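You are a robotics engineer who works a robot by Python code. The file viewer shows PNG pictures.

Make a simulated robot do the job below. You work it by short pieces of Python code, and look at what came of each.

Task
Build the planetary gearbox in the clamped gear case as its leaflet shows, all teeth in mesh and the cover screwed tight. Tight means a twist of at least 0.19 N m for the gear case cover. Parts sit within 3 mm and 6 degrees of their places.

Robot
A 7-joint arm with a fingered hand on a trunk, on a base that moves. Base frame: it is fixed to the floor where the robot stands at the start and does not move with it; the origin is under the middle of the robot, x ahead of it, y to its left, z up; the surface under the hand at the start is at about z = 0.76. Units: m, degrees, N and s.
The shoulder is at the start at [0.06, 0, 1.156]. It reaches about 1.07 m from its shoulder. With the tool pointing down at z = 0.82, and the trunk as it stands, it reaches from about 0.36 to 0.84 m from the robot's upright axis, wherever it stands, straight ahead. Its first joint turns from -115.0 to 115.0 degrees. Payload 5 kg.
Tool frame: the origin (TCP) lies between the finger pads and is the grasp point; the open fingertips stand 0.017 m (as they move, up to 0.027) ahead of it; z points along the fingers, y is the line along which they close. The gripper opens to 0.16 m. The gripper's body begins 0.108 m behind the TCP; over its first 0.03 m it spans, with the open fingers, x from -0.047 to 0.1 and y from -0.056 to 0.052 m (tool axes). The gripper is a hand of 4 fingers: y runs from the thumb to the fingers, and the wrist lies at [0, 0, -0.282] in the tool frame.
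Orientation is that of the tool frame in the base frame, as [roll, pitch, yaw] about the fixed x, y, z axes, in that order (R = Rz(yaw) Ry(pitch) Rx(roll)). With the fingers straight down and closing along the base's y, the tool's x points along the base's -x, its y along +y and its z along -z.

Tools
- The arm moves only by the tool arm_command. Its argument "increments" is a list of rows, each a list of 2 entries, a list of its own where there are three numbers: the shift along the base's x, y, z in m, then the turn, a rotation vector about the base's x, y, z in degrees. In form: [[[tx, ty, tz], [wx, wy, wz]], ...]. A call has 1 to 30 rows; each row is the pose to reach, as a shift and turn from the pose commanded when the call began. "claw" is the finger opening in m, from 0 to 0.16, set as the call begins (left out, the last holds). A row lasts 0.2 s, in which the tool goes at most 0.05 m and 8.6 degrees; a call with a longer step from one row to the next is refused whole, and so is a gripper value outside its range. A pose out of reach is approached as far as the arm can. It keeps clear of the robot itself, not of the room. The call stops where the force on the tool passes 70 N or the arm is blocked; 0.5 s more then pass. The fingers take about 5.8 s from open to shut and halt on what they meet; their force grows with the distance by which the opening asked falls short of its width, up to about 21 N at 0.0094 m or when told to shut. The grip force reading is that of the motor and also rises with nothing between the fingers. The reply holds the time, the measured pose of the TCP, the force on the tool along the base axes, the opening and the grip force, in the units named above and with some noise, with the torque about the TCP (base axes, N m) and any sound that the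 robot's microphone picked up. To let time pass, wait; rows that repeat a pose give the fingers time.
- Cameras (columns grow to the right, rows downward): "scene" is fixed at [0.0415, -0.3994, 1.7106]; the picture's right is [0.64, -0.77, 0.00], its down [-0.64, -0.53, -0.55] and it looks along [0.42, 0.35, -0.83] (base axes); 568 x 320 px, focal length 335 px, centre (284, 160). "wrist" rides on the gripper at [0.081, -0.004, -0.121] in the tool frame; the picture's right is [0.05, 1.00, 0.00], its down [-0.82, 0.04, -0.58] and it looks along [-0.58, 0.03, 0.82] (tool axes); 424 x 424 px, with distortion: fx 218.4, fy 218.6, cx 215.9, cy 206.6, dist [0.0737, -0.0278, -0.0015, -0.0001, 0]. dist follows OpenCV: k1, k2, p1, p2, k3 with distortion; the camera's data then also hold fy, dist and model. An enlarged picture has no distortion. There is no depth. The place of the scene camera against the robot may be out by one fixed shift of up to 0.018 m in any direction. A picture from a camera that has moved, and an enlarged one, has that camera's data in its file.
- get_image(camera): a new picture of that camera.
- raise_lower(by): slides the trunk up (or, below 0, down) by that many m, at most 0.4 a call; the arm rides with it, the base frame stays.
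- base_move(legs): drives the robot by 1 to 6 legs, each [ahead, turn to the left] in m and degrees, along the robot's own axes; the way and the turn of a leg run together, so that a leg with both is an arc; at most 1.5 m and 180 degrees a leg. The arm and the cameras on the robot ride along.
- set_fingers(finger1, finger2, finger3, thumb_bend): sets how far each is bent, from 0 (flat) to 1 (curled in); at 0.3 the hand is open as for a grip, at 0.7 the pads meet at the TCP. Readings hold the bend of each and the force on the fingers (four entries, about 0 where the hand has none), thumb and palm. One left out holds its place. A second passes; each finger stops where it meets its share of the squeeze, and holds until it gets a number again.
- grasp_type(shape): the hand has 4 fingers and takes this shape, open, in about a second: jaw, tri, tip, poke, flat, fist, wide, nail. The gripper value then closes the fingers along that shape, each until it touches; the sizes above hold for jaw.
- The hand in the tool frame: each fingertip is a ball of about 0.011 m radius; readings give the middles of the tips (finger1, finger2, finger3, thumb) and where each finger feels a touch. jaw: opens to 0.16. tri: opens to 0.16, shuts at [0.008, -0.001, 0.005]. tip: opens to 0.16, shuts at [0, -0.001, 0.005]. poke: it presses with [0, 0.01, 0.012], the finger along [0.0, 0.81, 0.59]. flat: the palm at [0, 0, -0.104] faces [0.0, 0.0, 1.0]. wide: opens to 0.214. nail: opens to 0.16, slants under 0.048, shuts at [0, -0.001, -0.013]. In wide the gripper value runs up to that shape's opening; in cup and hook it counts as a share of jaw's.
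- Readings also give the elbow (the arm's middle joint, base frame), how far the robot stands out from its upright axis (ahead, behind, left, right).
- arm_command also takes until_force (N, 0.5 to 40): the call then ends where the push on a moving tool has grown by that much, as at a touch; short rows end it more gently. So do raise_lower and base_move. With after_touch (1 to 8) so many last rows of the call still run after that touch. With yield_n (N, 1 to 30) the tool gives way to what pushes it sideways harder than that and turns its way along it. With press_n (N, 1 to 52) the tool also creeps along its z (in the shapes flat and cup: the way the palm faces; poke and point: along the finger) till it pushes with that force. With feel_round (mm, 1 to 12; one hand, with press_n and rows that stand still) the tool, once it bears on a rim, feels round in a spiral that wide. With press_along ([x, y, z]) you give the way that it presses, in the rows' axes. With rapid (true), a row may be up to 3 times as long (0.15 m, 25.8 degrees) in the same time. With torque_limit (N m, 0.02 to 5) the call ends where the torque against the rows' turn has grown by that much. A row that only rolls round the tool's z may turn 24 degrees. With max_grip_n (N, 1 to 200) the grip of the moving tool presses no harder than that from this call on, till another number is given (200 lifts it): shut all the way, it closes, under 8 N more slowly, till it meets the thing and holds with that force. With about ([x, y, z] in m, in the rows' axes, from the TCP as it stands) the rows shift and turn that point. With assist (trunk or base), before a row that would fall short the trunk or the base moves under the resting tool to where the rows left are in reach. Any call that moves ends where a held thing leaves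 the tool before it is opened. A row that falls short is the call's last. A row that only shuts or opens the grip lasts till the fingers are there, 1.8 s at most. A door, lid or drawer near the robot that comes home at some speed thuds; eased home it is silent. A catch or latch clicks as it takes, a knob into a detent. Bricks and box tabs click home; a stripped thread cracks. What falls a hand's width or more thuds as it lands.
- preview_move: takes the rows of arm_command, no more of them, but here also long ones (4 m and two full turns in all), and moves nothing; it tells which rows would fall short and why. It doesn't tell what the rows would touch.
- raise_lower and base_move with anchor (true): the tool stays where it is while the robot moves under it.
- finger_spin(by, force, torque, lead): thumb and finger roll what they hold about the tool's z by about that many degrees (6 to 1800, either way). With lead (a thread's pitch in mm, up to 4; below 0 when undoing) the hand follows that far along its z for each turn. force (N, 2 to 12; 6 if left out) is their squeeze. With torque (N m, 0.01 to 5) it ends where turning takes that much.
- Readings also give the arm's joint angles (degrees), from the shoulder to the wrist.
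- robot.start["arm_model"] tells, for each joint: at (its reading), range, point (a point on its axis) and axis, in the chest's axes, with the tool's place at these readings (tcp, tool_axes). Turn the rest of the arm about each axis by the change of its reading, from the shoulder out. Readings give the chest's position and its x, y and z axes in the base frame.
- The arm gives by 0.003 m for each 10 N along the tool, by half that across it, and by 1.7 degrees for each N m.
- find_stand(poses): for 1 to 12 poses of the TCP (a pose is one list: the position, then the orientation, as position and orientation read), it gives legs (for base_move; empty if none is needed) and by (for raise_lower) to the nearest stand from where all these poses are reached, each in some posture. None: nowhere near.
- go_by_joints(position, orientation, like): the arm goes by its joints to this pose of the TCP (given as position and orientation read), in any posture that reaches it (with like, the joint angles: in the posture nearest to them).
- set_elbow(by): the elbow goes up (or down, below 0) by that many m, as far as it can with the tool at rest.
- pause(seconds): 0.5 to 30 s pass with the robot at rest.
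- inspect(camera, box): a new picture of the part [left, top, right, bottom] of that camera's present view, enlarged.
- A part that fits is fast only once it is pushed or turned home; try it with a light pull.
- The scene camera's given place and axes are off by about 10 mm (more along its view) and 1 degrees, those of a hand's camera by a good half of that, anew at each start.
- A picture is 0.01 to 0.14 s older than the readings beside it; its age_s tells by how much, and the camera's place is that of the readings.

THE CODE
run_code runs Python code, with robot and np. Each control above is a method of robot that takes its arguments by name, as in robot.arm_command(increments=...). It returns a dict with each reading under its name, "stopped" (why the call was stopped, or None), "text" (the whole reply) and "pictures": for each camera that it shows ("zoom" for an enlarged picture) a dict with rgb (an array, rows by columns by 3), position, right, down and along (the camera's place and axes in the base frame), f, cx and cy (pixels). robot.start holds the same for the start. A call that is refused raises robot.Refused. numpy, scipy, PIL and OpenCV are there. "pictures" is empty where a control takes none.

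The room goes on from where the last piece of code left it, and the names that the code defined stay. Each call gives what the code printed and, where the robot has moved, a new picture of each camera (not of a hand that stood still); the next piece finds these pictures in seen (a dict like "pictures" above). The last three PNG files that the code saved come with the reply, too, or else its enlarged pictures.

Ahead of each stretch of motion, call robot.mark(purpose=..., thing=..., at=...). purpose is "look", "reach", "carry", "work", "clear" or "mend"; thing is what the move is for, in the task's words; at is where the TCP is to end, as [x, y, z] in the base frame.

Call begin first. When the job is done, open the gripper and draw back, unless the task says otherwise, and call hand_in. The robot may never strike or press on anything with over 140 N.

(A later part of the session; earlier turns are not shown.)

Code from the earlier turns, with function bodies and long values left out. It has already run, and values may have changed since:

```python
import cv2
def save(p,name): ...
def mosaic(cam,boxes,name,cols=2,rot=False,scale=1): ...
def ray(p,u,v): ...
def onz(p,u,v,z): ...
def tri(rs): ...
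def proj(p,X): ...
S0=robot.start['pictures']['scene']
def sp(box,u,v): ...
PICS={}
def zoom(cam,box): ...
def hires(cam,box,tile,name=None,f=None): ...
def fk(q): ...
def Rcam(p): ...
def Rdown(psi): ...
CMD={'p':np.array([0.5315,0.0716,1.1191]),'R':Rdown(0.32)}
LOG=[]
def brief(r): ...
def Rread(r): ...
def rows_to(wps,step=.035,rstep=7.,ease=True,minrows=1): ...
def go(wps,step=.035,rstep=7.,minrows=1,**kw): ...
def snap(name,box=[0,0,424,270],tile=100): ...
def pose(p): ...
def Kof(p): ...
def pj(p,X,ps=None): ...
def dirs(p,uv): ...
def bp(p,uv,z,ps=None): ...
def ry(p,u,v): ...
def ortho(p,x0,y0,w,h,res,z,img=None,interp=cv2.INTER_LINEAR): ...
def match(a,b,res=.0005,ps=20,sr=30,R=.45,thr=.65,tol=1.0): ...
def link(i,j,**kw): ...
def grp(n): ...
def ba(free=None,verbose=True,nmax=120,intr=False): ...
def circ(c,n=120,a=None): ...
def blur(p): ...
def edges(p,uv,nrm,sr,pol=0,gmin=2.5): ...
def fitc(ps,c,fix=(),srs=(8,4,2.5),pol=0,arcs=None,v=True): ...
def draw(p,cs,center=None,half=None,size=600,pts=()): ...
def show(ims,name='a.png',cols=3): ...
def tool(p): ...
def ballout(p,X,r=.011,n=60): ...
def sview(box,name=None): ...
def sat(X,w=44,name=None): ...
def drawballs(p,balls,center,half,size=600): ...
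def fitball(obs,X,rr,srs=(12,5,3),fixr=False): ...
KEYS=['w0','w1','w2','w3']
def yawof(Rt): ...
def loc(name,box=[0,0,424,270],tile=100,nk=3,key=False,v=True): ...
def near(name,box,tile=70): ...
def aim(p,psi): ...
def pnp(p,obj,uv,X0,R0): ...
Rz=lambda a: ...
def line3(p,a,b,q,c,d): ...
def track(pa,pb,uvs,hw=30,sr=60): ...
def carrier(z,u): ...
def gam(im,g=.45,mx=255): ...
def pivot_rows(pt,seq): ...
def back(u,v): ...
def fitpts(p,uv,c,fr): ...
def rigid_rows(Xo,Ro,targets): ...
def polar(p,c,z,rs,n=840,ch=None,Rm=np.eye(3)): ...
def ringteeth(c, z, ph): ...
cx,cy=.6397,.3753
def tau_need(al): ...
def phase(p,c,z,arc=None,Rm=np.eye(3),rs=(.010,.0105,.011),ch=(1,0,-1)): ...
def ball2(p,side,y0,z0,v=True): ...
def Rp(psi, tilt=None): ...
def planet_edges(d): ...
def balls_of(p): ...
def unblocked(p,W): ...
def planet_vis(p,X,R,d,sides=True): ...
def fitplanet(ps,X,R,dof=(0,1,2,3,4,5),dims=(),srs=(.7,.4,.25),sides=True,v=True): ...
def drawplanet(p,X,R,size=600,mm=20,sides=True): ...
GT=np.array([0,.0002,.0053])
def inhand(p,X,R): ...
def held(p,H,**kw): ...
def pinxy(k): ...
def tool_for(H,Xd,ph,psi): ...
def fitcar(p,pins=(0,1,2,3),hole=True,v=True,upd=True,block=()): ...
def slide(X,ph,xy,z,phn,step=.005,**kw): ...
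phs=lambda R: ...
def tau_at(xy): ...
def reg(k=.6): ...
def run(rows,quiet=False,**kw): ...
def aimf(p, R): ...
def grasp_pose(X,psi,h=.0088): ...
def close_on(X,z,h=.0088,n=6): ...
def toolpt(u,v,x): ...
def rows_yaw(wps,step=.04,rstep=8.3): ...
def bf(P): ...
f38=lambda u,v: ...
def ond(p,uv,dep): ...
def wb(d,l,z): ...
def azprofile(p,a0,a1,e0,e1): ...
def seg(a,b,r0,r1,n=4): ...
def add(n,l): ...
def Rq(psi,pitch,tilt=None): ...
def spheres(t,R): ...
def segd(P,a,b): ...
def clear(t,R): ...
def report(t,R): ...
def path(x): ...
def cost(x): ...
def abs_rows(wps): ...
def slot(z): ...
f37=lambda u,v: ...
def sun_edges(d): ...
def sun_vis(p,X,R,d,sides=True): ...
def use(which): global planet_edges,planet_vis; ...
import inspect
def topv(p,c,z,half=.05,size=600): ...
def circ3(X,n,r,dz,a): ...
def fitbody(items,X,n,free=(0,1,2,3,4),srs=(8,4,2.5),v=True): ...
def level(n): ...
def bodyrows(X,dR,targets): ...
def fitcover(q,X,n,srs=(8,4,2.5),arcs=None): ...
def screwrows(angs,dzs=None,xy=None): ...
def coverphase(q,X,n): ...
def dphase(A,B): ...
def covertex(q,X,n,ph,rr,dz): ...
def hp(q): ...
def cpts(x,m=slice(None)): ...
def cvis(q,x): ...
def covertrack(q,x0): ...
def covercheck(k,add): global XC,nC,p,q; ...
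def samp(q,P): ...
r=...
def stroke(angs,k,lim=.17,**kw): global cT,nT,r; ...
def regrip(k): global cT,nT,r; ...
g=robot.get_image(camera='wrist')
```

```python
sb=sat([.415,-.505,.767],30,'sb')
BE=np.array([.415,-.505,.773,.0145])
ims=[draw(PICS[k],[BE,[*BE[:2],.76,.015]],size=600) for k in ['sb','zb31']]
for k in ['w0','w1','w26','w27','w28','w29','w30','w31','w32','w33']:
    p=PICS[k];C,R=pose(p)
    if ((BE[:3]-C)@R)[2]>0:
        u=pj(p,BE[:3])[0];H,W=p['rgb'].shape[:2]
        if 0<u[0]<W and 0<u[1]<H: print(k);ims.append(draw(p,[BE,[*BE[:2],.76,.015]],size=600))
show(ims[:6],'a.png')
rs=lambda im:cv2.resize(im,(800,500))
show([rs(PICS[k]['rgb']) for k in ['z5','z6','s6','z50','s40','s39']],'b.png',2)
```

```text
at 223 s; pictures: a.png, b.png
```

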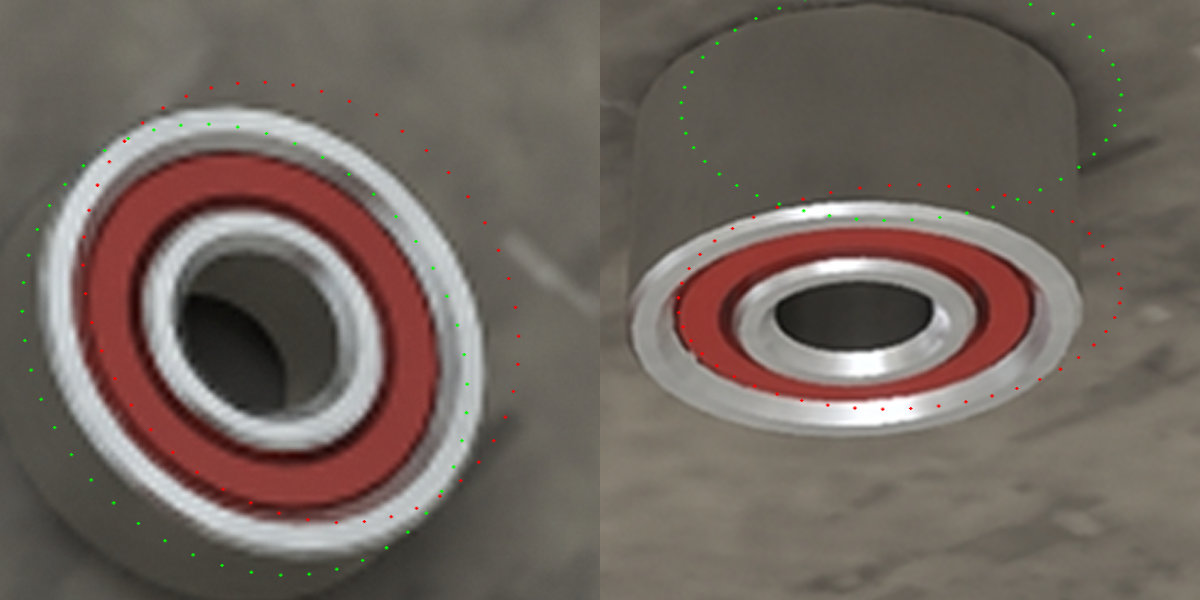

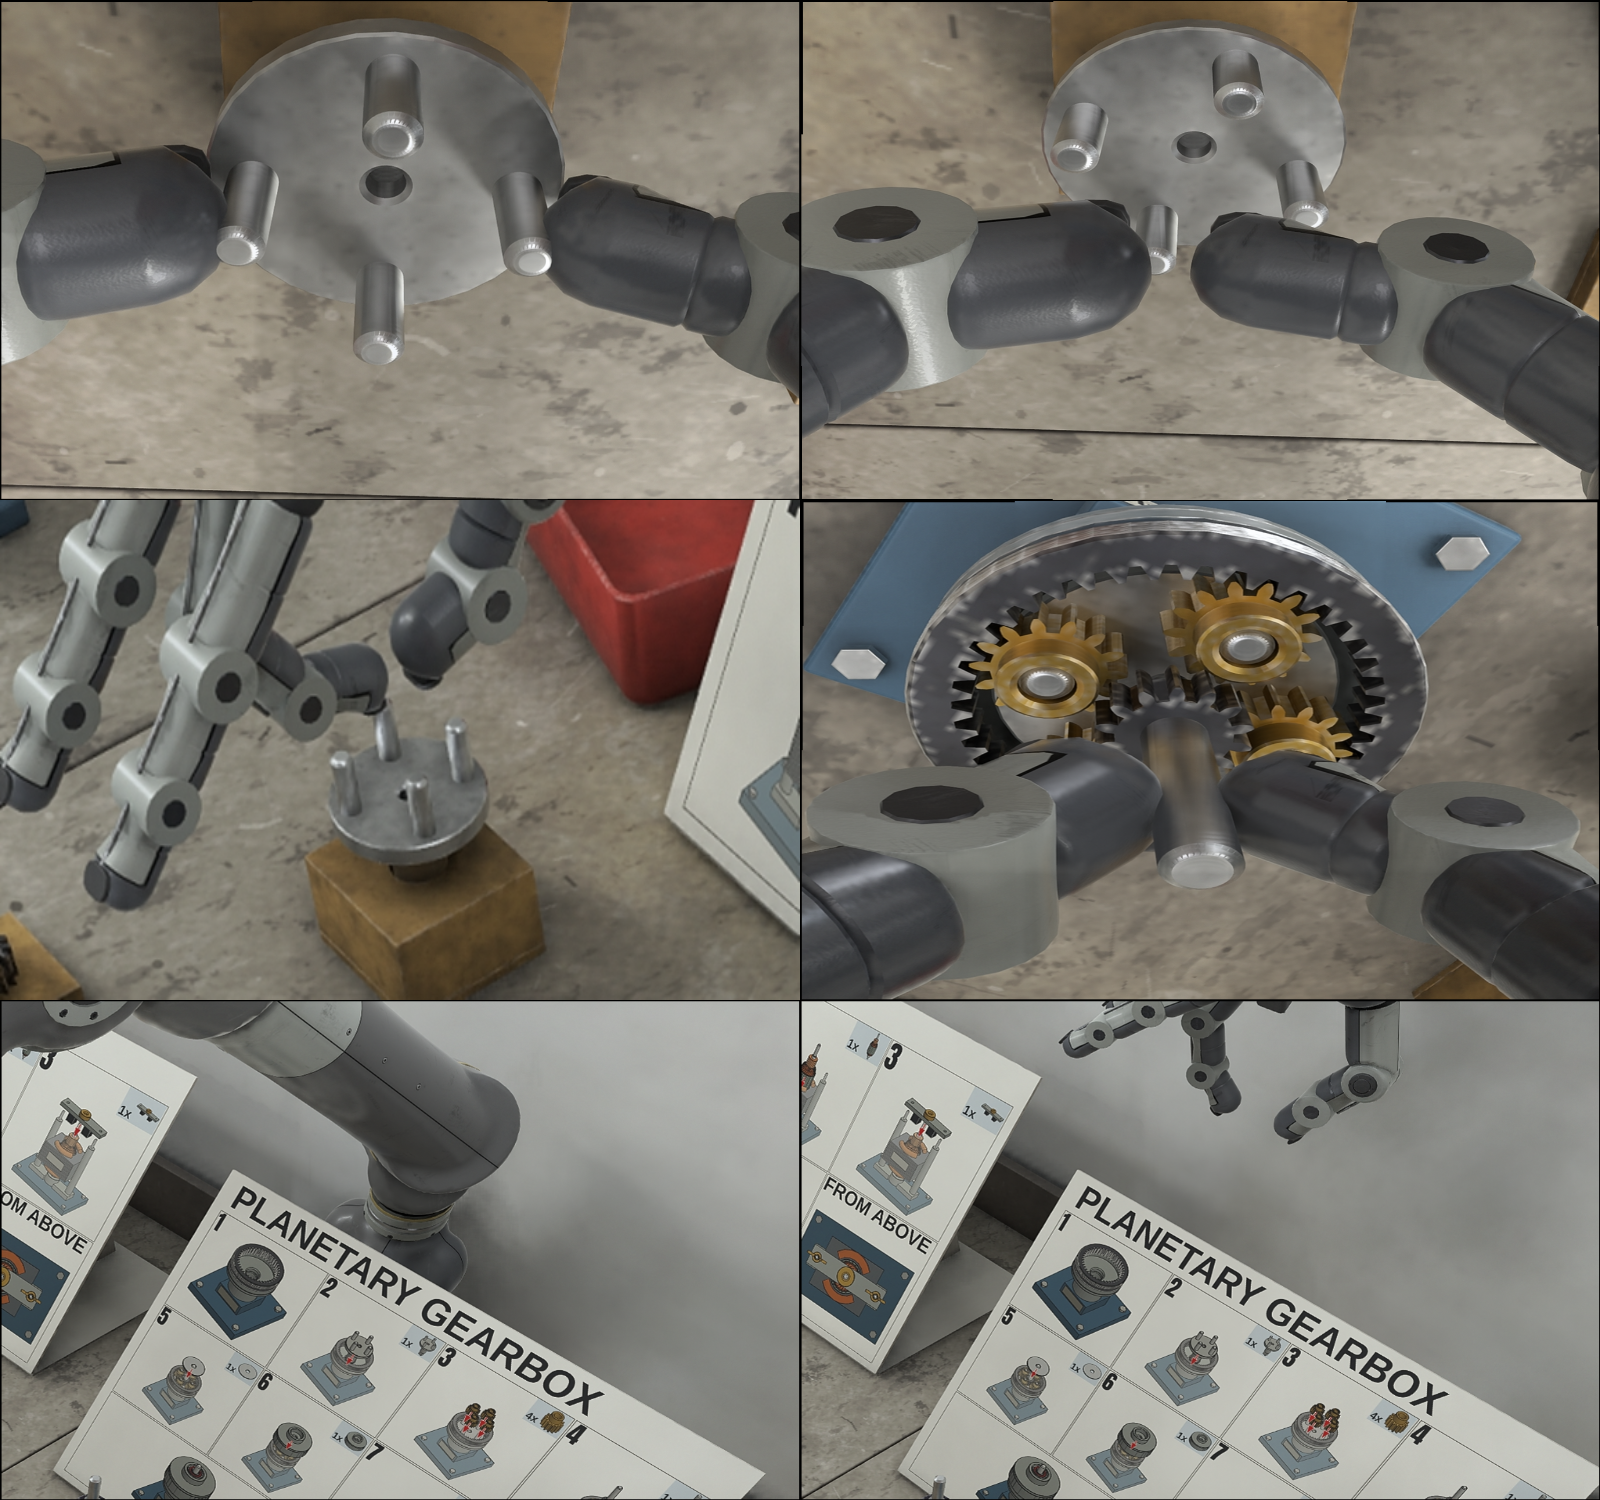

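```python
sb=PICS['sb'];zb=PICS['zb31']
def from_draw(p,cs,uv,size=600):
    center=pj(p,cs[0][:3])[0];half=1.35*abs(pj(p,circ(cs[0]))-center).max();s=size/2/half
    return center+(np.array(uv)-size/2)/s
u1=from_draw(sb,[BE],[263,330]);u2=from_draw(zb,[BE],[856-600,321])
(C1,d1),(C2,d2)=ry(sb,*u1),ry(zb,*u2)
t=np.linalg.lstsq(np.c_[d1,-d2],C2-C1,rcond=None)[0];A,B=C1+t[0]*d1,C2+t[1]*d2;print(A,B)
BE=np.r_[(A+B)/2,.0148]
b1=fitc([zb],BE,fix=(2,),srs=(10,5,3));b2=fitc([sb],BE,fix=(2,),srs=(6,4,3))
bb=fitc([zb],[*b1[:2],.760,.015],fix=(0,1,3),srs=(10,5,3),arcs=[[np.degrees(np.arctan2(-d2[1],-d2[0]))+a for a in(-50,50)]])
print('height',b1[2]-bb[2])
show([draw(zb,[b1,bb],size=700),draw(sb,[b2,[*b2[:2],.76,.015]],size=700)],'a.png')
for L in LOG:
    l=L[1]
    if l.get('shape')=='nail' or (l.get('shape')=='tip' and l['grip_width']<.035): print(l['t'],l['shape'],l['position'][2],l['grip_width'],l['fingertips'][1],l['fingertips'][3],l['ft_force'][2],l.get('touch'))
```

```text
[ 0.4115 -0.504   0.7733] [ 0.4116 -0.5041  0.7733]
circle [ 411.52 -504.08  773.29   15.01] n 120 med 0.34
circle [ 411.83 -503.98  773.29   14.49] n 118 med 0.24
circle [ 411.52 -504.08  760.28   15.  ] n 34 med 0.17
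height 0.013013148850082978
10.8 nail 1.0087 0.0701 [-0.0004, 0.0447, 0.0056] [0.0008, -0.0478, 0.0027] -0.1 None
13.9 nail 0.9029 0.0577 [0.0002, 0.0387, -0.0041] [0.0007, -0.041, -0.0058] 0.5 None
15.7 nail 0.825 0.0577 [0.0002, 0.0387, -0.0041] [0.0007, -0.041, -0.0058] -0.2 None
17.6 nail 0.8242 0.0462 [0.0003, 0.0315, -0.012] [0.0001, -0.0353, -0.012] 0.8 [None, [-0.0009, 0.0235, -0.0113], None, [-0.0002, -0.0262, -0.0119]]
18.7 nail 0.8558 0.0294 [0.0007, 0.0224, -0.0127] [0.0004, -0.0285, -0.0141] 0.4 None
21.2 nail 0.8648 0.06 [-0.0004, 0.0404, -0.0031] [-0.0002, -0.0432, -0.0051] 0.1 None
51.6 tip 0.7878 0.0249 [-0.0001, 0.0234, 0.0075] [-0.0005, -0.0248, 0.004] 0.3 None
52.3 tip 0.7864 0.0093 [0.0003, 0.0159, 0.007] [-0.0001, -0.0192, 0.0044] 1.0 [None, [-0.0007, 0.0093, 0.0096], None, [0.0002, -0.0096, 0.0077]]
53.0 tip 0.7862 0.01 [0.0, 0.0144, 0.0064] [0.0002, -0.0184, 0.0039] 0.2 [None, [0.0002, 0.0061, 0.0071], None, [0.0006, -0.0086, 0.0059]]
54.2 tip 0.8152 0.01 [0.0, 0.0144, 0.0064] [0.0002, -0.0184, 0.0039] 0.1 [None, [0.0, 0.0061, 0.0074], None, [0.0001, -0.0072, 0.0059]]
56.9 tip 0.8839 0.0099 [0.0, 0.0144, 0.0064] [0.0002, -0.0184, 0.0039] 0.3 [None, [-0.0001, 0.0071, 0.0069], None, [0.0, -0.0079, 0.0064]]
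58.1 tip 0.8722 0.0099 [0.0003, 0.0145, 0.0059] [0.0002, -0.0184, 0.0039] 0.0 [None, [0.0001, 0.0067, 0.0076], None, [0.0004, -0.0079, 0.0059]]
59.7 tip 0.8658 0.0093 [-0.0005, 0.0149, 0.0071] [0.0002, -0.0184, 0.0039] 1.4 [None, [-0.0003, 0.0068, 0.0061], None, [-0.0003, -0.0078, 0.0074]]
62.0 tip 0.8955 0.0209 [-0.0007, 0.0216, 0.0057] [-0.0002, -0.0227, 0.0048] 0.1 None
64.8 tip 0.7859 0.026 [-0.0001, 0.0237, 0.006] [0.0005, -0.0259, 0.0046] 0.1 None
66.7 tip 0.7866 0.0107 [0.0002, 0.0151, 0.0057] [-0.0001, -0.0185, 0.0047] 0.5 [None, [0.0003, 0.0082, 0.0069], None, [0.0011, -0.0084, 0.0058]]
70.2 tip 0.8831 0.0105 [0.0002, 0.0151, 0.0057] [0.0005, -0.0168, 0.0036] 0.1 [None, [0.0, 0.0074, 0.0071], None, [0.0016, -0.0068, 0.0064]]
72.1 tip 0.8662 0.0105 [0.0002, 0.0151, 0.0057] [0.0005, -0.0168, 0.0036] -0.7 [None, [-0.0001, 0.0079, 0.0066], None, [0.0004, -0.0102, 0.0085]]
74.4 tip 0.895 0.0202 [-0.0004, 0.0214, 0.007] [0.0002, -0.0233, 0.0041] 0.2 None
80.3 tip 0.7848 0.025 [0.0001, 0.0254, 0.0068] [0.0002, -0.0261, 0.0042] -0.4 None
81.0 tip 0.7876 0.0225 [-0.0008, 0.0187, 0.0046] [0.0004, -0.0223, 0.003] -0.2 None
82.5 tip 0.7873 0.0106 [-0.0004, 0.0153, 0.0064] [-0.0003, -0.018, 0.0036] 0.9 [None, [0.0005, 0.0074, 0.0067], None, [0.0005, -0.008, 0.0053]]
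88.4 tip 0.8816 0.0105 [-0.0004, 0.0153, 0.0064] [-0.0003, -0.018, 0.0036] -0.6 [None, [0.0004, 0.0071, 0.0072], None, [-0.0006, -0.008, 0.0059]]
89.9 tip 0.8676 0.0105 [-0.0004, 0.0153, 0.0064] [-0.0003, -0.018, 0.0036] -0.3 [None, [-0.0001, 0.0065, 0.0061], None, [0.0004, -0.0072, 0.0062]]
92.1 tip 0.8953 0.0196 [-0.0003, 0.0207, 0.0067] [-0.0006, -0.0229, 0.0045] -0.6 None
98.4 tip 1.119 0.025 [0.0009, 0.0245, 0.0068] [0.0005, -0.0265, 0.005] -0.4 None
100.7 tip 1.09 0.025 [0.0009, 0.0245, 0.0068] [0.0005, -0.0265, 0.005] 0.6 None
103.7 tip 1.0994 0.025 [0.0009, 0.0245, 0.0068] [0.0005, -0.0265, 0.005] -0.3 None
107.2 tip 1.0852 0.025 [0.0009, 0.0245, 0.0068] [0.0005, -0.0265, 0.005] 0.4 None
112.1 tip 0.8003 0.025 [0.0009, 0.0245, 0.0068] [0.0005, -0.0265, 0.005] 0.1 None
113.1 tip 0.7882 0.0216 [-0.0003, 0.0215, 0.0057] [-0.0002, -0.0244, 0.0041] -0.5 None
114.0 tip 0.7858 0.0105 [0.0, 0.0147, 0.0072] [-0.0003, -0.019, 0.0041] -0.4 [None, [-0.0003, 0.0075, 0.0071], None, [0.0011, -0.009, 0.006]]
118.9 tip 1.0924 0.0102 [0.0003, 0.015, 0.0058] [-0.0003, -0.019, 0.0041] -0.5 [None, [-0.0001, 0.0071, 0.0076], None, [0.0002, -0.0089, 0.0055]]
122.8 tip 0.8862 0.011 [-0.0007, 0.0162, 0.0066] [0.0002, -0.0187, 0.0037] 0.3 [None, [-0.0009, 0.0077, 0.0055], None, [0.0008, -0.0081, 0.0051]]
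124.3 tip 0.866 0.0111 [-0.0007, 0.0162, 0.0066] [0.0002, -0.0187, 0.0037] -0.6 [None, [-0.0016, 0.0067, 0.0064], None, [0.0003, -0.0085, 0.0058]]
126.8 tip 0.9158 0.0197 [0.0001, 0.0214, 0.0065] [-0.0001, -0.0226, 0.0032] 0.0 None
130.1 tip 0.8147 0.0245 [0.0007, 0.0222, 0.006] [0.0003, -0.0234, 0.0044] -0.3 None
131.9 tip 0.8163 0.0078 [-0.0003, 0.0123, 0.0068] [0.0003, -0.0163, 0.0026] 0.7 [None, [0.0012, 0.0042, 0.0053], None, [0.0009, -0.0054, 0.0038]]
133.5 tip 0.8548 0.0078 [-0.0003, 0.0123, 0.0068] [0.0003, -0.0163, 0.0026] -0.1 [None, [0.0005, 0.004, 0.0059], None, [0.001, -0.0059, 0.0043]]
136.8 tip 0.9002 0.0078 [-0.0003, 0.0123, 0.0068] [0.0003, -0.0163, 0.0026] -0.5 [None, [0.0009, 0.0049, 0.004], None, [0.0012, -0.0055, 0.004]]
137.8 tip 0.8897 0.0072 [0.0003, 0.0131, 0.0058] [0.0003, -0.0163, 0.0026] -1.1 [None, [0.0004, 0.005, 0.0056], None, [0.001, -0.0049, 0.0035]]
139.4 tip 0.8774 0.0072 [0.0003, 0.0131, 0.0058] [0.0003, -0.0163, 0.0026] -0.5 [None, [0.0008, 0.0055, 0.0049], None, [0.0008, -0.0058, 0.0046]]
139.9 tip 0.875 0.0072 [0.0003, 0.0131, 0.0058] [0.0003, -0.0163, 0.0026] 3.7 [None, [0.0002, 0.0049, 0.0044], None, [0.0007, -0.0056, 0.0045]]
at 223 s; pictures: a.png
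```

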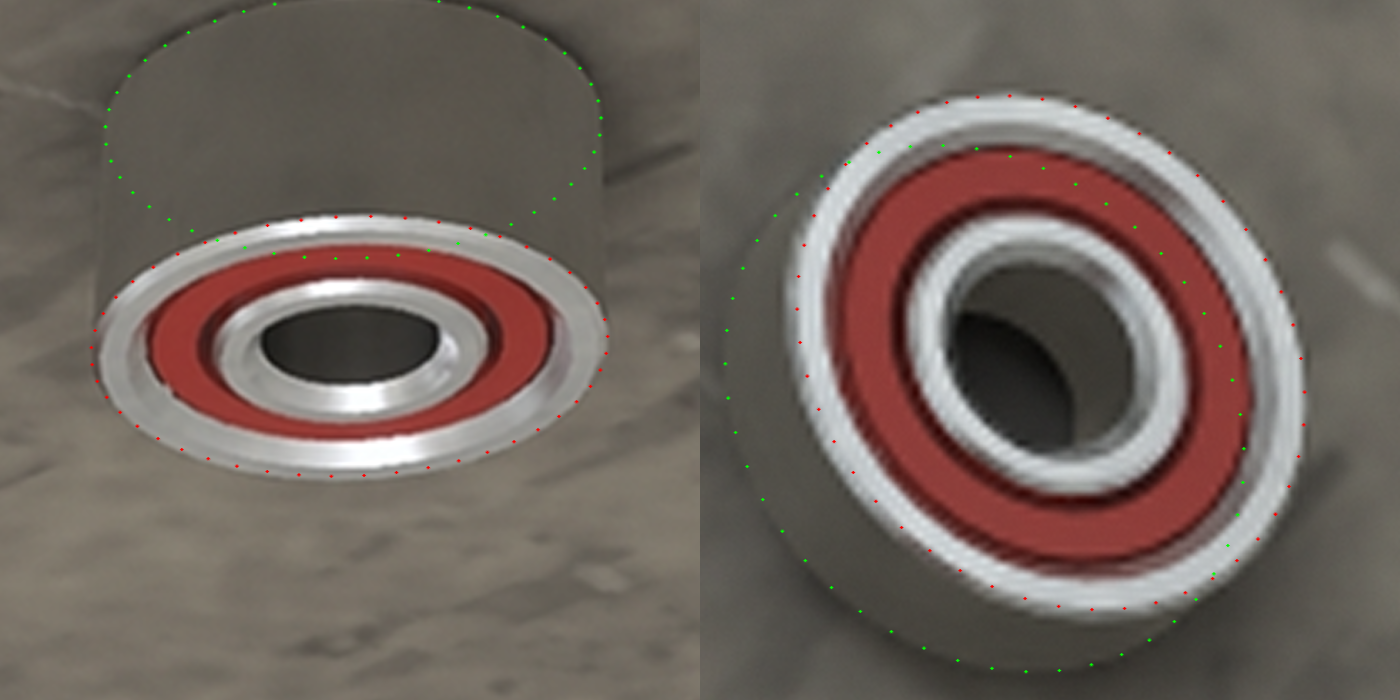

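```python
S=dict(S0);S['C'],S['Rw']=pose(PICS['s0'])
for n,uv in dict(motorL=(484,80),motorR=(616,194),gearL=(625,244),gearR=(811,404),wall1=(930,638),wall2=(1097,425)).items(): print(n,bp(S,np.array(uv)/2,.76)[0])
BE=np.array([.4116,-.5041,.7738,.0145])
RB=Rp(-140,1.0);gB=np.array([BE[0],BE[1],.7742])-RB@GT
wps=[aimf([.638,.368,.915],Rp(-139.5,.3)),aimf([.61,.28,.96],RB),aimf([.55,.08,.98],RB),aimf([.46,-.28,.98],RB),aimf([.43,-.43,.92],RB),aimf([.414,-.495,.85],RB),aimf(gB+[0,0,.03],RB)]
rows=rows_to(wps,step=.043);print(len(rows),robot.preview_move(increments=rows)['text'])
```

```text
motorL [0.8856 0.5408 0.76  ]
motorR [0.795 0.109 0.76 ]
gearL [0.7066 0.0217 0.76  ]
gearR [ 0.6309 -0.3925  0.76  ]
wall1 [ 0.4303 -0.6679  0.76  ]
wall2 [ 0.8715 -0.7433  0.76  ]
27 would fall short: row 9, 10, 11, 12, 13 (row 9: joint 4 at its end (1 is at the shoulder); short by 0.031 m and 0.0 degrees; another posture of the arm reaches the last pose; with assist the robot looks for a place from which the rows are in reach)
fingertips at the last pose, as now bent (base frame): [[0.462, -0.518, 0.803], [0.445, -0.544, 0.804], [0.416, -0.556, 0.803], [0.377, -0.462, 0.804]]
at 223 s; pictures: scene, wrist
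```

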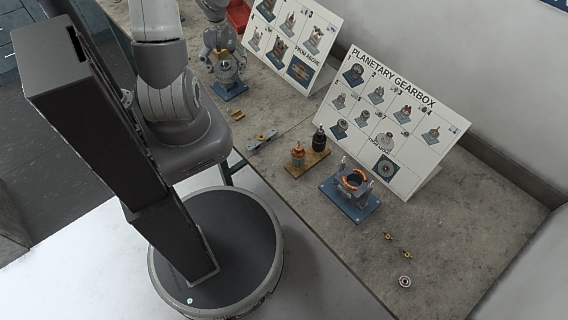

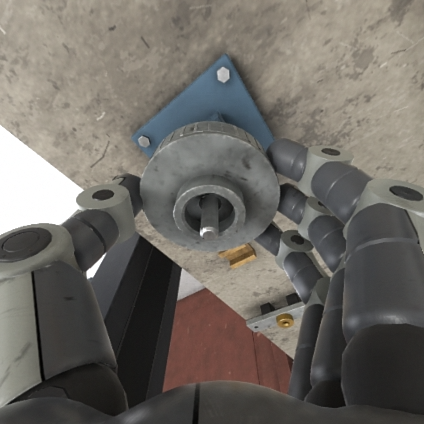

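```python
C,d=ry(S,705/2,88/2);F=np.array([.7066,.0217,.76]);u=np.array([.1766,.984,0]);T=C+d*((F-C)@u)/(d@u);print('leaflet top corner',T)
wps=[aimf([.639,.370,.915],Rp(-139.5,.3)),aimf([.628,.28,.962],RB),aimf([.605,.12,.99],RB),aimf([.57,0,.992],RB),aimf([.465,-.28,.975],RB),aimf([.428,-.43,.915],RB),aimf([.414,-.492,.85],RB),aimf(gB+[0,0,.022],RB)]
rows=rows_to(wps,step=.043);pv=robot.preview_move(increments=rows)['text'];print(len(rows),pv)
if pv.startswith('every') and T[0]>.78:
    robot.mark(purpose='clear',thing='gear case cover',at=[float(a) for a in CMD['t']])
    r=robot.grasp_type(shape='tip');brief(r)
    covercheck(77,0)
    s=sat([cx,cy,.86],44,'s77');save(s,'b.png')
    robot.mark(purpose='reach',thing='bearing',at=[float(a) for a in gB])
    r=run(rows,claw=.042)
    p=loc('w78');q=near('z78',[130,110,300,260],70);save(q,'a.png')
```

```text
leaflet top corner [ 0.8522 -0.0044  1.022 ]
27 every row is in reach
fingertips at the last pose, as now bent (base frame): [[0.462, -0.518, 0.795], [0.445, -0.544, 0.796], [0.416, -0.556, 0.795], [0.377, -0.462, 0.796]]
stopped=None; t=223.4; position=[0.6401, 0.3734, 0.8568]; orientation=[179.9, 0.2, 40.2]; ft_force=[-0.5, -0.4, -0.3]; moment=[0.01, -0.05, 0.01]; grip_width=0.16; finger_force=0.1; finger forces=[0.1, 0.1, 0.1, 0.1, 0.0, 0.0]; fingertips=[[0.0302, 0.119, -0.0099], [-0.0001, 0.0902, 0.0072], [-0.0297, 0.1168, -0.0085], [0.0, -0.0893, 0.0061]]; joint angles=[-61.9, 28.5, -9.7, 126.7, 2.8, 29.9, 66.4]
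w77 {'w64': 105, 'w45': 114, 'w62': 40} [0.09, 0.09, 0.1] tcp [640.4  373.33 857.25] yaw -139.82 tilt [-0.16 -0.19] -read [ 0.6  0.  -0.7] -cmd [-0.1 -1.1 -0.7]
track [ 639.53  375.32  862.89   -0.01   -0.05 1073.57] ncc 0.86
in tool [ 0.0006 -0.0021 -0.0056] hand+cover angle 213.76
stopped=None; t=229.6; position=[0.4131, -0.5026, 0.8011]; orientation=[179.3, 0.0, 39.8]; ft_force=[-0.1, 0.5, 0.0]; moment=[-0.03, 0.03, 0.0]; grip_width=0.0429; finger_force=0.1; finger forces=[0.0, 0.0, 0.0, 0.0, 0.0, 0.0]; fingertips=[[0.0299, 0.1217, -0.0118], [0.0006, 0.0314, 0.0051], [-0.03, 0.1253, -0.0151], [-0.0004, -0.0342, 0.0045]]; joint angles=[39.1, 62.6, -33.4, 77.6, 23.7, 59.4, -68.6]
    {"joints allow a turn about the tool's z of": [270.0, -150.0]}
   cmd [ 0.4123 -0.5036  0.8009]
w78 {'w31': 0, 'w0': 41, 'w1': 0} [0.06] tcp [ 413.56 -502.26  800.02] yaw -140.23 tilt [ 0.47 -0.58] -read [ 0.8 -0.1 -0.7] -cmd [ 1.3  1.3 -0.9]
at 230 s; pictures: scene, wrist, b.png, a.png
```

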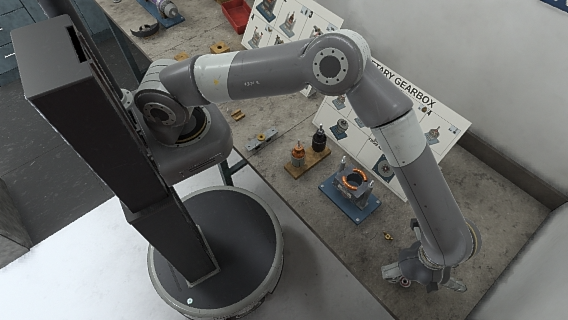

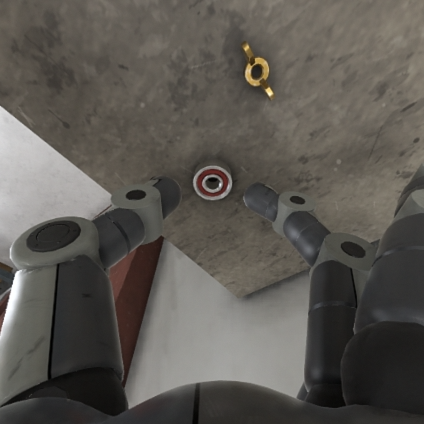

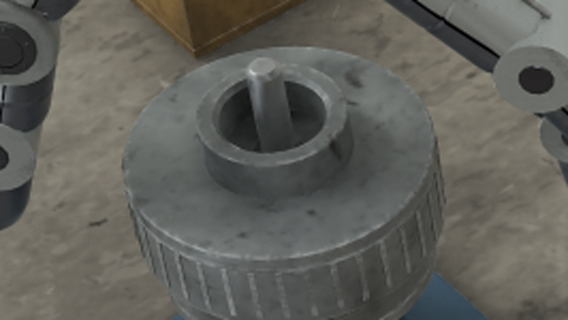

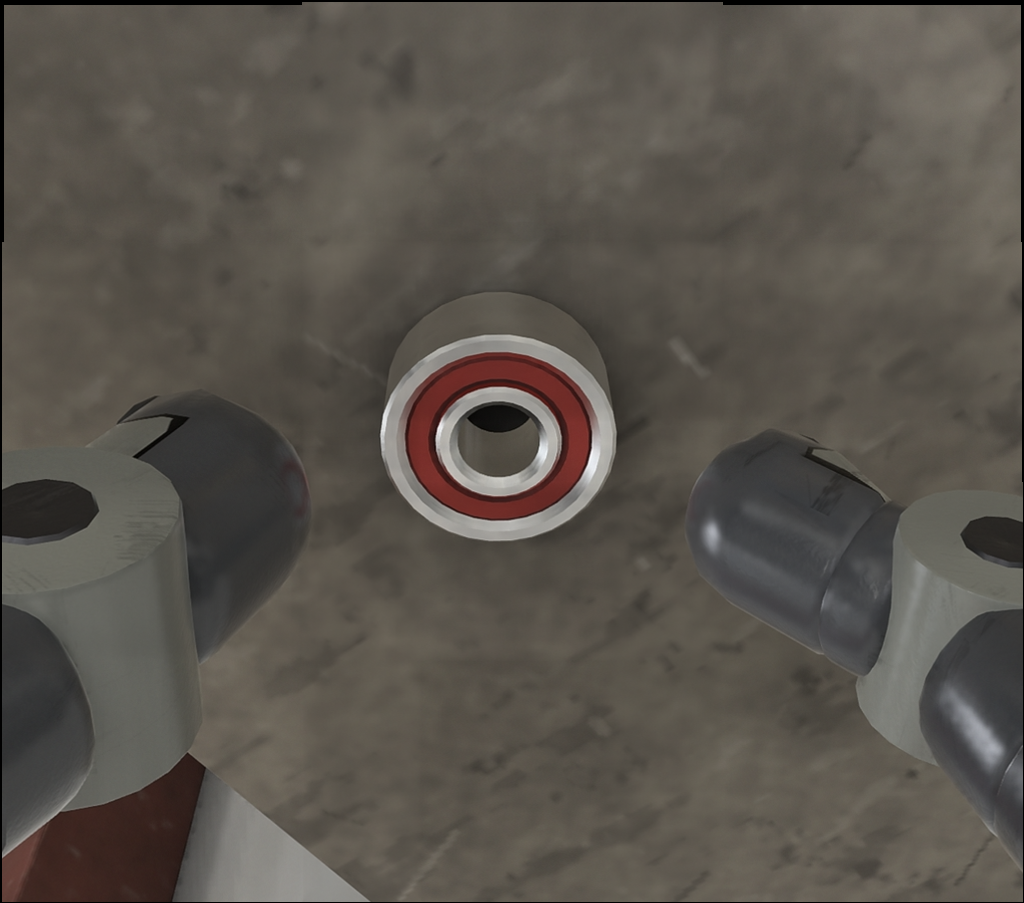

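```python
KEYS.append('w78')
zb=PICS['zb31']
b1=fitc([q,zb],[*BE[:3],.015],srs=(8,4,2.5))
b2=fitc([q,zb,sb],[*b1[:3],.0080],srs=(6,4,2.5))
b3=fitc([q,zb,sb],[*b1[:2],.7728,.0119],srs=(6,4,2.5))
b4=fitc([q,zb],[*b1[:2],.7725,.0053],srs=(6,4,2.5))
b5=fitc([q],[*b1[:2],.7603,.015],fix=(0,1,3),srs=(6,4,2.5),arcs=[[0,80]])
show([draw(q,[b1,b2,b3,b4,b5],size=900,half=170),draw(zb,[b1,b2,b3,b4,b5],size=900)],'a.png')
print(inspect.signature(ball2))
```

```text
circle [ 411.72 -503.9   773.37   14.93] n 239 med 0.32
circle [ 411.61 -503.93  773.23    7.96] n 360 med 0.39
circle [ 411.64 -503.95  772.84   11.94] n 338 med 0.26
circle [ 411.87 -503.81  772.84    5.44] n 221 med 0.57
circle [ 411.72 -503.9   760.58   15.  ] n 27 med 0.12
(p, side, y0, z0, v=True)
at 230 s; pictures: a.png
```

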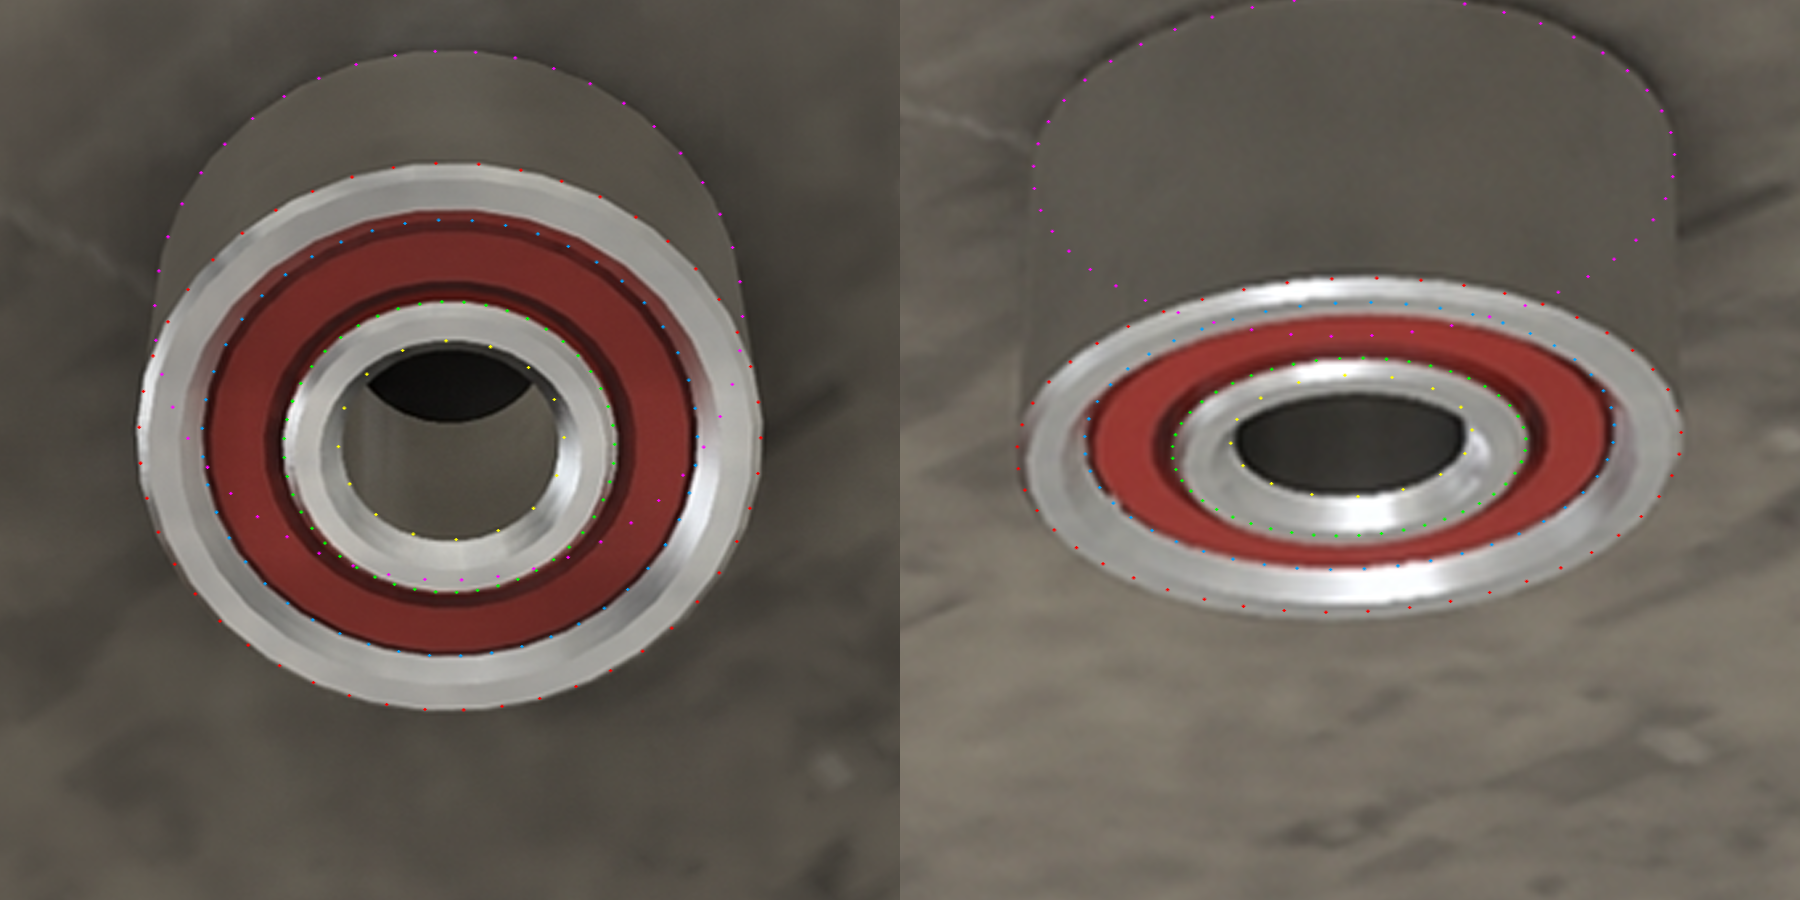

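```python
BX=np.array([.41168,-.50392,.7734])
g=BX-CMD['Rt']@np.array([.0002,0,.0053]);print(g)
d=g-CMD['t']
rows=abs_rows([(CMD['p']+np.r_[d[:2]*a,d[2]*b],CMD['R']) for a,b in[(.4,.18),(.8,.41),(1,.64),(1,.82),(1,.93),(1,1)]])
robot.mark(purpose='reach',thing='bearing',at=[float(a) for a in g])
r=run(rows,until_force=3)
p=loc('w79');q=near('z79',[130,110,300,260],70);save(q,'a.png')
def fitbear(q,X,n,srs=(6,4,2.5),outer=None,free=(0,1,2,3,4)):
    it=[(q,.00796,-.0002,None),(q,.01194,-.00055,None)]
    if outer is not None: it.append((q,.01495,0,outer))
    return fitbody(it,X,n,srs=srs,free=free)
XB,nB=fitbear(q,BX,[0,0,1],outer=[[0,360]],free=(0,1));print('in tool',CMD['Rt'].T@(XB-CMD['t']))
```

```text
[ 0.4115 -0.504   0.7787]
stopped=None; t=231.2; position=[0.4096, -0.5062, 0.7787]; orientation=[179.2, 0.1, 39.7]; ft_force=[0.5, 0.3, 0.2]; moment=[-0.01, -0.04, 0.0]; grip_width=0.0429; finger_force=0.0; finger forces=[0.0, 0.0, 0.0, 0.0, 0.0, 0.0]; fingertips=[[0.0299, 0.1217, -0.0118], [0.0006, 0.0314, 0.0051], [-0.03, 0.1253, -0.0151], [-0.0004, -0.0342, 0.0045]]; joint angles=[40.2, 65.0, -32.5, 76.0, 24.5, 58.1, -68.4]
    {"joints allow a turn about the tool's z of": [270.0, -150.0]}
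   cmd [ 0.4102 -0.5053  0.7796]
w79 {'w78': 108, 'w31': 0, 'w0': 34} [0.09, 0.08] tcp [ 410.83 -505.78  778.99] yaw -140.29 tilt [ 0.48 -0.6 ] -read [1.8 0.2 0.6] -cmd [ 0.6 -0.5 -0.6]
body [ 411.65 -503.94  773.4     0.      0.  ] n 518 med 0.41
in tool [ 0.0018 -0.001   0.0056]
at 231 s; pictures: scene, wrist, a.png
```

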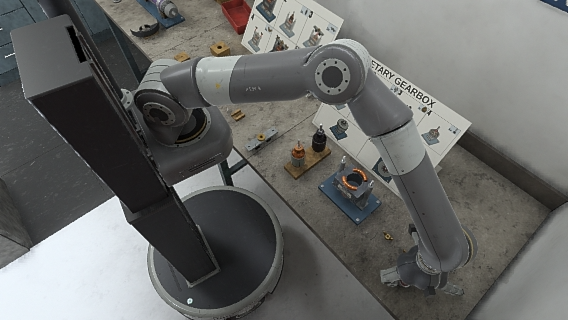

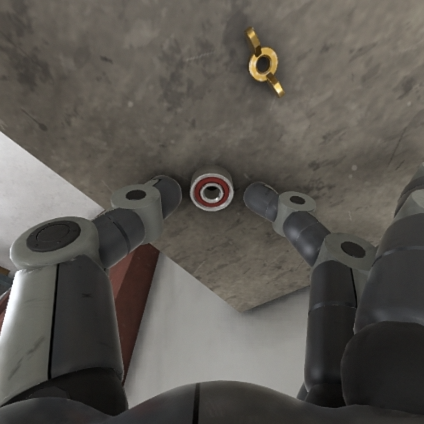

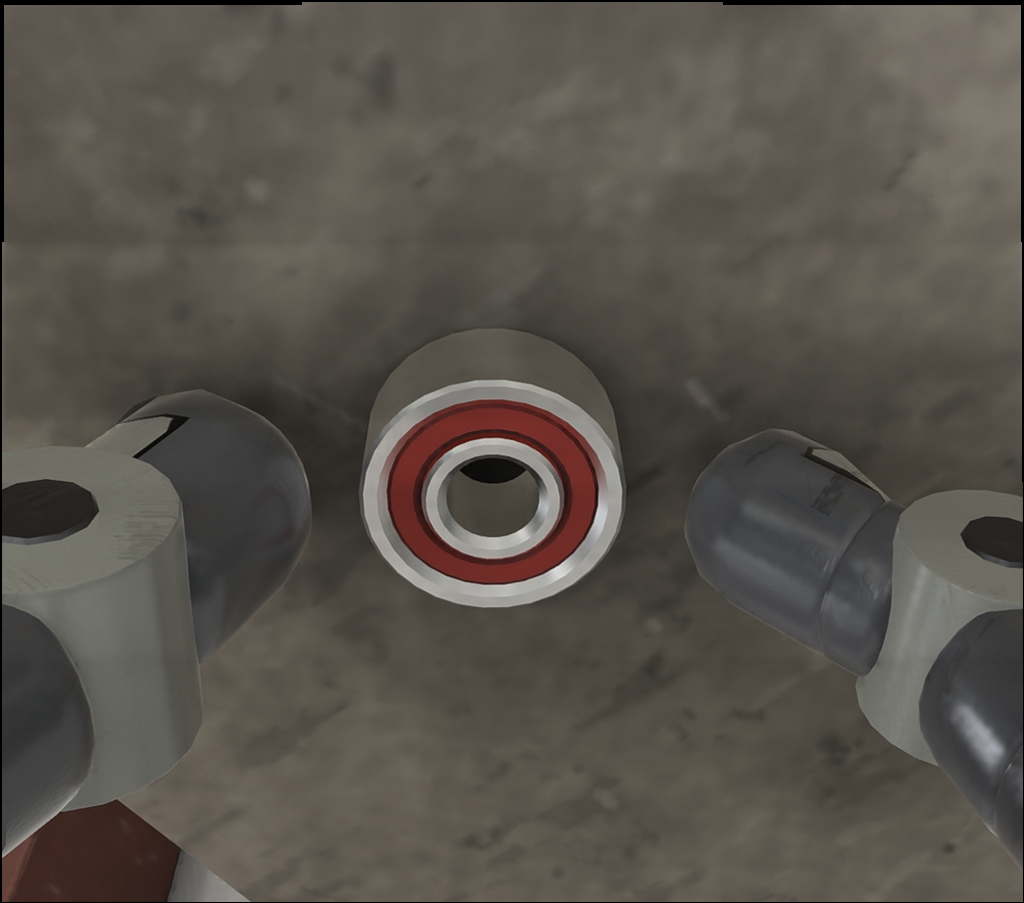

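```python
g=XB-CMD['Rt']@np.array([.0002,0,.0052]);d=g-CMD['t']
r=run(abs_rows([(CMD['p']+d,CMD['R'])]),claw=.036)
p=loc('w80');q=near('z80',[130,110,300,260],70)
XB,nB=fitbear(q,XB,[0,0,1],outer=[[0,360]],free=(0,1));it=CMD['Rt'].T@(XB-CMD['t']);print('in tool',it)
if abs(it[0]-.0002)<.0012 and abs(it[1])<.0015:
    g=XB-CMD['Rt']@np.array([.0002,0,.0052]);d=(g-CMD['t'])*.7
    r=run(abs_rows([(CMD['p']+d,CMD['R'])]*3),claw=0,max_grip_n=9)
    p=loc('w81');q=near('z81',[130,110,300,260],70)
    XB,nB=fitbear(q,XB,[0,0,1],outer=[[-10,90],[170,270]]);print('in tool',CMD['Rt'].T@(XB-CMD['t']))
save(q,'a.png')
```

```text
stopped=None; t=231.9; position=[0.4108, -0.5053, 0.7783]; orientation=[179.2, 0.1, 39.7]; ft_force=[-0.4, 0.4, 0.0]; moment=[0.0, -0.02, -0.01]; grip_width=0.0339; finger_force=0.0; finger forces=[0.0, 2.9, 0.1, 0.1, 2.9, 0.0]; fingertips=[[0.0298, 0.1149, -0.0059], [0.0, 0.0206, 0.0031], [-0.03, 0.1187, -0.0091], [0.0001, -0.0287, 0.003]]; joint angles=[40.1, 64.8, -32.4, 76.4, 24.7, 57.8, -68.4]
    {'touch': [None, [0.0003, 0.0124, 0.005], None, [0.0007, -0.0171, 0.0043]], "joints allow a turn about the tool's z of": [270.0, -150.0]}
   cmd [ 0.4108 -0.5036  0.7792]
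w80 {'w78': 103, 'w31': 0, 'w0': 35} [0.07, 0.05] tcp [ 410.91 -504.25  778.53] yaw -140.29 tilt [ 0.47 -0.59] -read [0.8 1.4 0.5] -cmd [ 0.1 -0.7 -0.6]
body [ 411.42 -503.53  773.4     0.      0.  ] n 239 med 1.38
in tool [ 0.0009 -0.0003  0.0051]
stopped=None; t=233.1; position=[0.4116, -0.5039, 0.7781]; orientation=[179.2, 0.1, 39.7]; ft_force=[0.3, 0.0, -0.8]; moment=[-0.02, 0.01, 0.0]; grip_width=0.0295; finger_force=9.1; finger forces=[0.0, 6.2, 0.0, 0.0, 6.2, 0.0]; fingertips=[[0.0294, 0.1059, 0.0], [-0.0003, 0.0199, 0.005], [-0.0301, 0.1022, 0.0012], [-0.0001, -0.0274, 0.0036]]; joint angles=[40.0, 64.8, -32.4, 76.6, 24.7, 57.7, -68.3]
    {'mean force': [-0.73, 0.34, 0.05], 'touch': [None, [-0.0001, 0.0115, 0.0052], None, [0.0005, -0.0172, 0.0045]], "joints allow a turn about the tool's z of": [270.0, -150.0]}
   cmd [ 0.4111 -0.5031  0.7792]
w81 {'w78': 97, 'w31': 0, 'w0': 36} [0.08, 0.07] tcp [ 411.62 -503.55  778.43] yaw -140.29 tilt [ 0.48 -0.58] -read [0.7 0.1 0.1] -cmd [ 0.6 -0.5 -0.8]
body [ 408.83 -505.31  767.73    4.78    1.  ] n 291 med 1.01
in tool [-0.0033 -0.0006  0.0107]
at 233 s; pictures: scene, wrist, a.png
```

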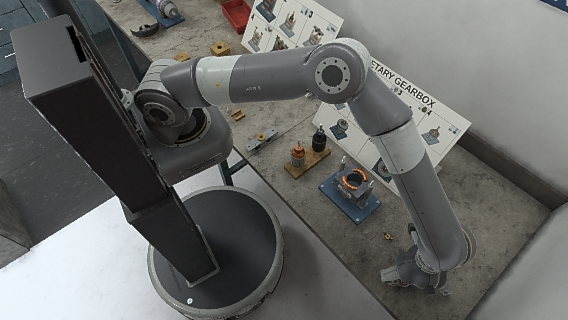

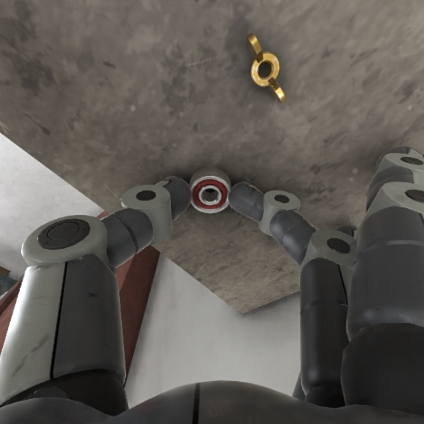

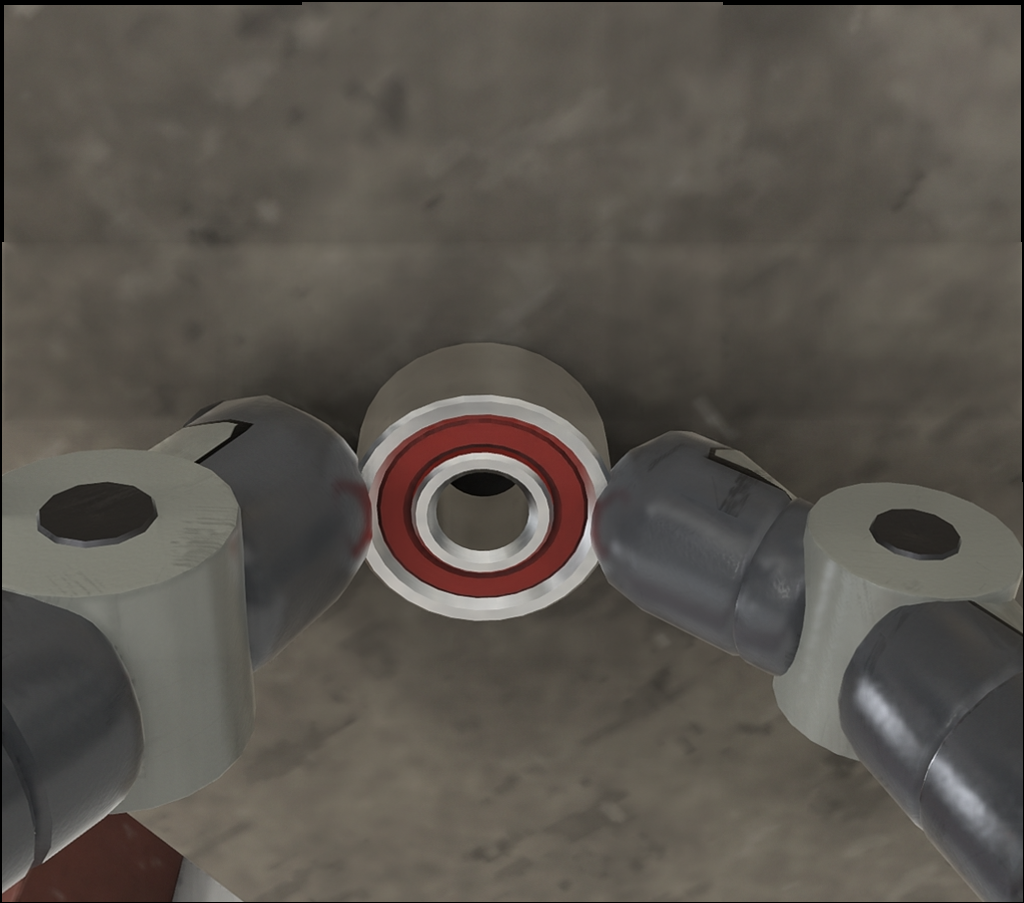

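```python
def bitems(q,psi):
    a0=psi+180 # direction towards the camera
    ar=lambda *l:[[a0+x,a0+y] for x,y in l]
    return [(q,BM[0][0],BM[0][1],ar((-50,50))),(q,BM[1][0],BM[1][1],ar((130,230))),(q,BM[2][0],BM[2][1],ar((-60,60))),(q,BM[3][0],BM[3][1],ar((-50,50))),(q,BM[4][0],BM[4][1],ar((80,280))),(q,BM[5][0],BM[5][1],ar((-100,100))),(q,BM[6][0],BM[6][1],ar((130,230))),(q,BM[7][0],BM[7][1],ar((150,210)))]
BM=[[.015,0],[.0147,.0003],[.015,-.0128],[.0128,.0006],[.01194,-.00055],[.00796,-.0002],[.0077,.0003],[.0053,-.0124]]
q9=PICS['z79'];X9=np.array([.41165,-.50394,.7734])
for i,(q_,r_,dz,ar) in enumerate(bitems(q9,-140.3)):
    c=fitc([q9],[*X9[:2],X9[2]+dz,r_],fix=(0,1,3) if i in(2,7) else (0,1,2),srs=(4,2.5,2),arcs=[ar],v=False);BM[i]=[c[3],c[2]-X9[2]]
print(np.round(np.array(BM)*1e3,2).tolist())
def fitbear(q,X,n,psi=None,srs=(5,3,2),use=None,**kw):
    it=bitems(q,yawof(CMD['Rt']) if psi is None else psi)
    if use is not None: it=[it[i] for i in use]
    return fitbody(it,X,n,srs=srs,**kw)
def redcentre(q,z):
    im=q['rgb'].astype(int);m=((im[...,0]-im[...,1]>45)&(im[...,0]>1.8*im[...,1])).astype(np.uint8)
    n,lab,st,_=cv2.connectedComponentsWithStats(m);k=1+st[1:,4].argmax();e=cv2.fitEllipse(cv2.convexHull(cv2.findNonZero((lab==k).astype(np.uint8))))
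    return bp(q,e[0],z)[0]
fitbear(q9,X9,[0,0,1]);fitbear(PICS['z78'],X9,[0,0,1])
q=PICS['z81'];XB,nB=fitbear(q,redcentre(q,.7734),[0,0,1])
bT=CMD['Rt'].T@(XB-CMD['t']);bN=CMD['Rt'].T@nB;print('in tool',bT,np.degrees(bN[:2]))
def drawbear(q,X,n,size=800,half=190):
    center=pj(q,X-n*.004)[0];s=size/2/half;A=np.array([[s,0,size/2-s*center[0]],[0,s,size/2-s*center[1]]])
    im=cv2.warpAffine(q['rgb'],A,(size,size),flags=cv2.INTER_CUBIC)
    for _,r_,dz,ar in bitems(q,yawof(CMD['Rt'])):
        for u in pj(q,circ3(X,n,r_,dz,np.radians(np.arange(*ar[0],8))))*s+A[:,2]: cv2.circle(im,(int(u[0]*16),int(u[1]*16)),20,(0,255,0),-1,cv2.LINE_AA,4)
    return im
q7=PICS['z77'];s7=PICS['s77']
ST=fitc([q7,s7],[cx,cy,.8925,.0032],srs=(5,3,2));ST2=fitc([q7],[*ST[:2],.891,.005],fix=(2,),srs=(5,3,2));PK=fitc([q7,s7],[cx,cy,.8764,.0167],srs=(4,3,2))
show([drawbear(q,XB,nB),draw(q7,[PK,ST,ST2],size=800)],'a.png')
```

```text
[[14.99, 0.0], [14.66, 0.3], [15.0, -13.02], [12.96, 0.6], [11.95, -0.55], [7.95, -0.2], [7.69, 0.3], [5.3, -12.63]]
body [ 411.66 -503.93  773.44   -0.03   -0.01] n 490 med 0.18
body [ 411.66 -503.95  773.41   -0.08    0.03] n 490 med 0.14
body [ 411.2  -501.24  772.82   -4.53    6.64] n 235 med 0.74
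in tool [ 0.0012 -0.0021  0.0056] [ 0.7538 -7.1744]
circle [639.7  375.41 892.93   3.52] n 234 med 0.27
circle [639.43 375.21 891.     5.04] n 118 med 0.11
circle [639.59 375.31 876.43  16.71] n 215 med 0.29
at 233 s; pictures: a.png
```

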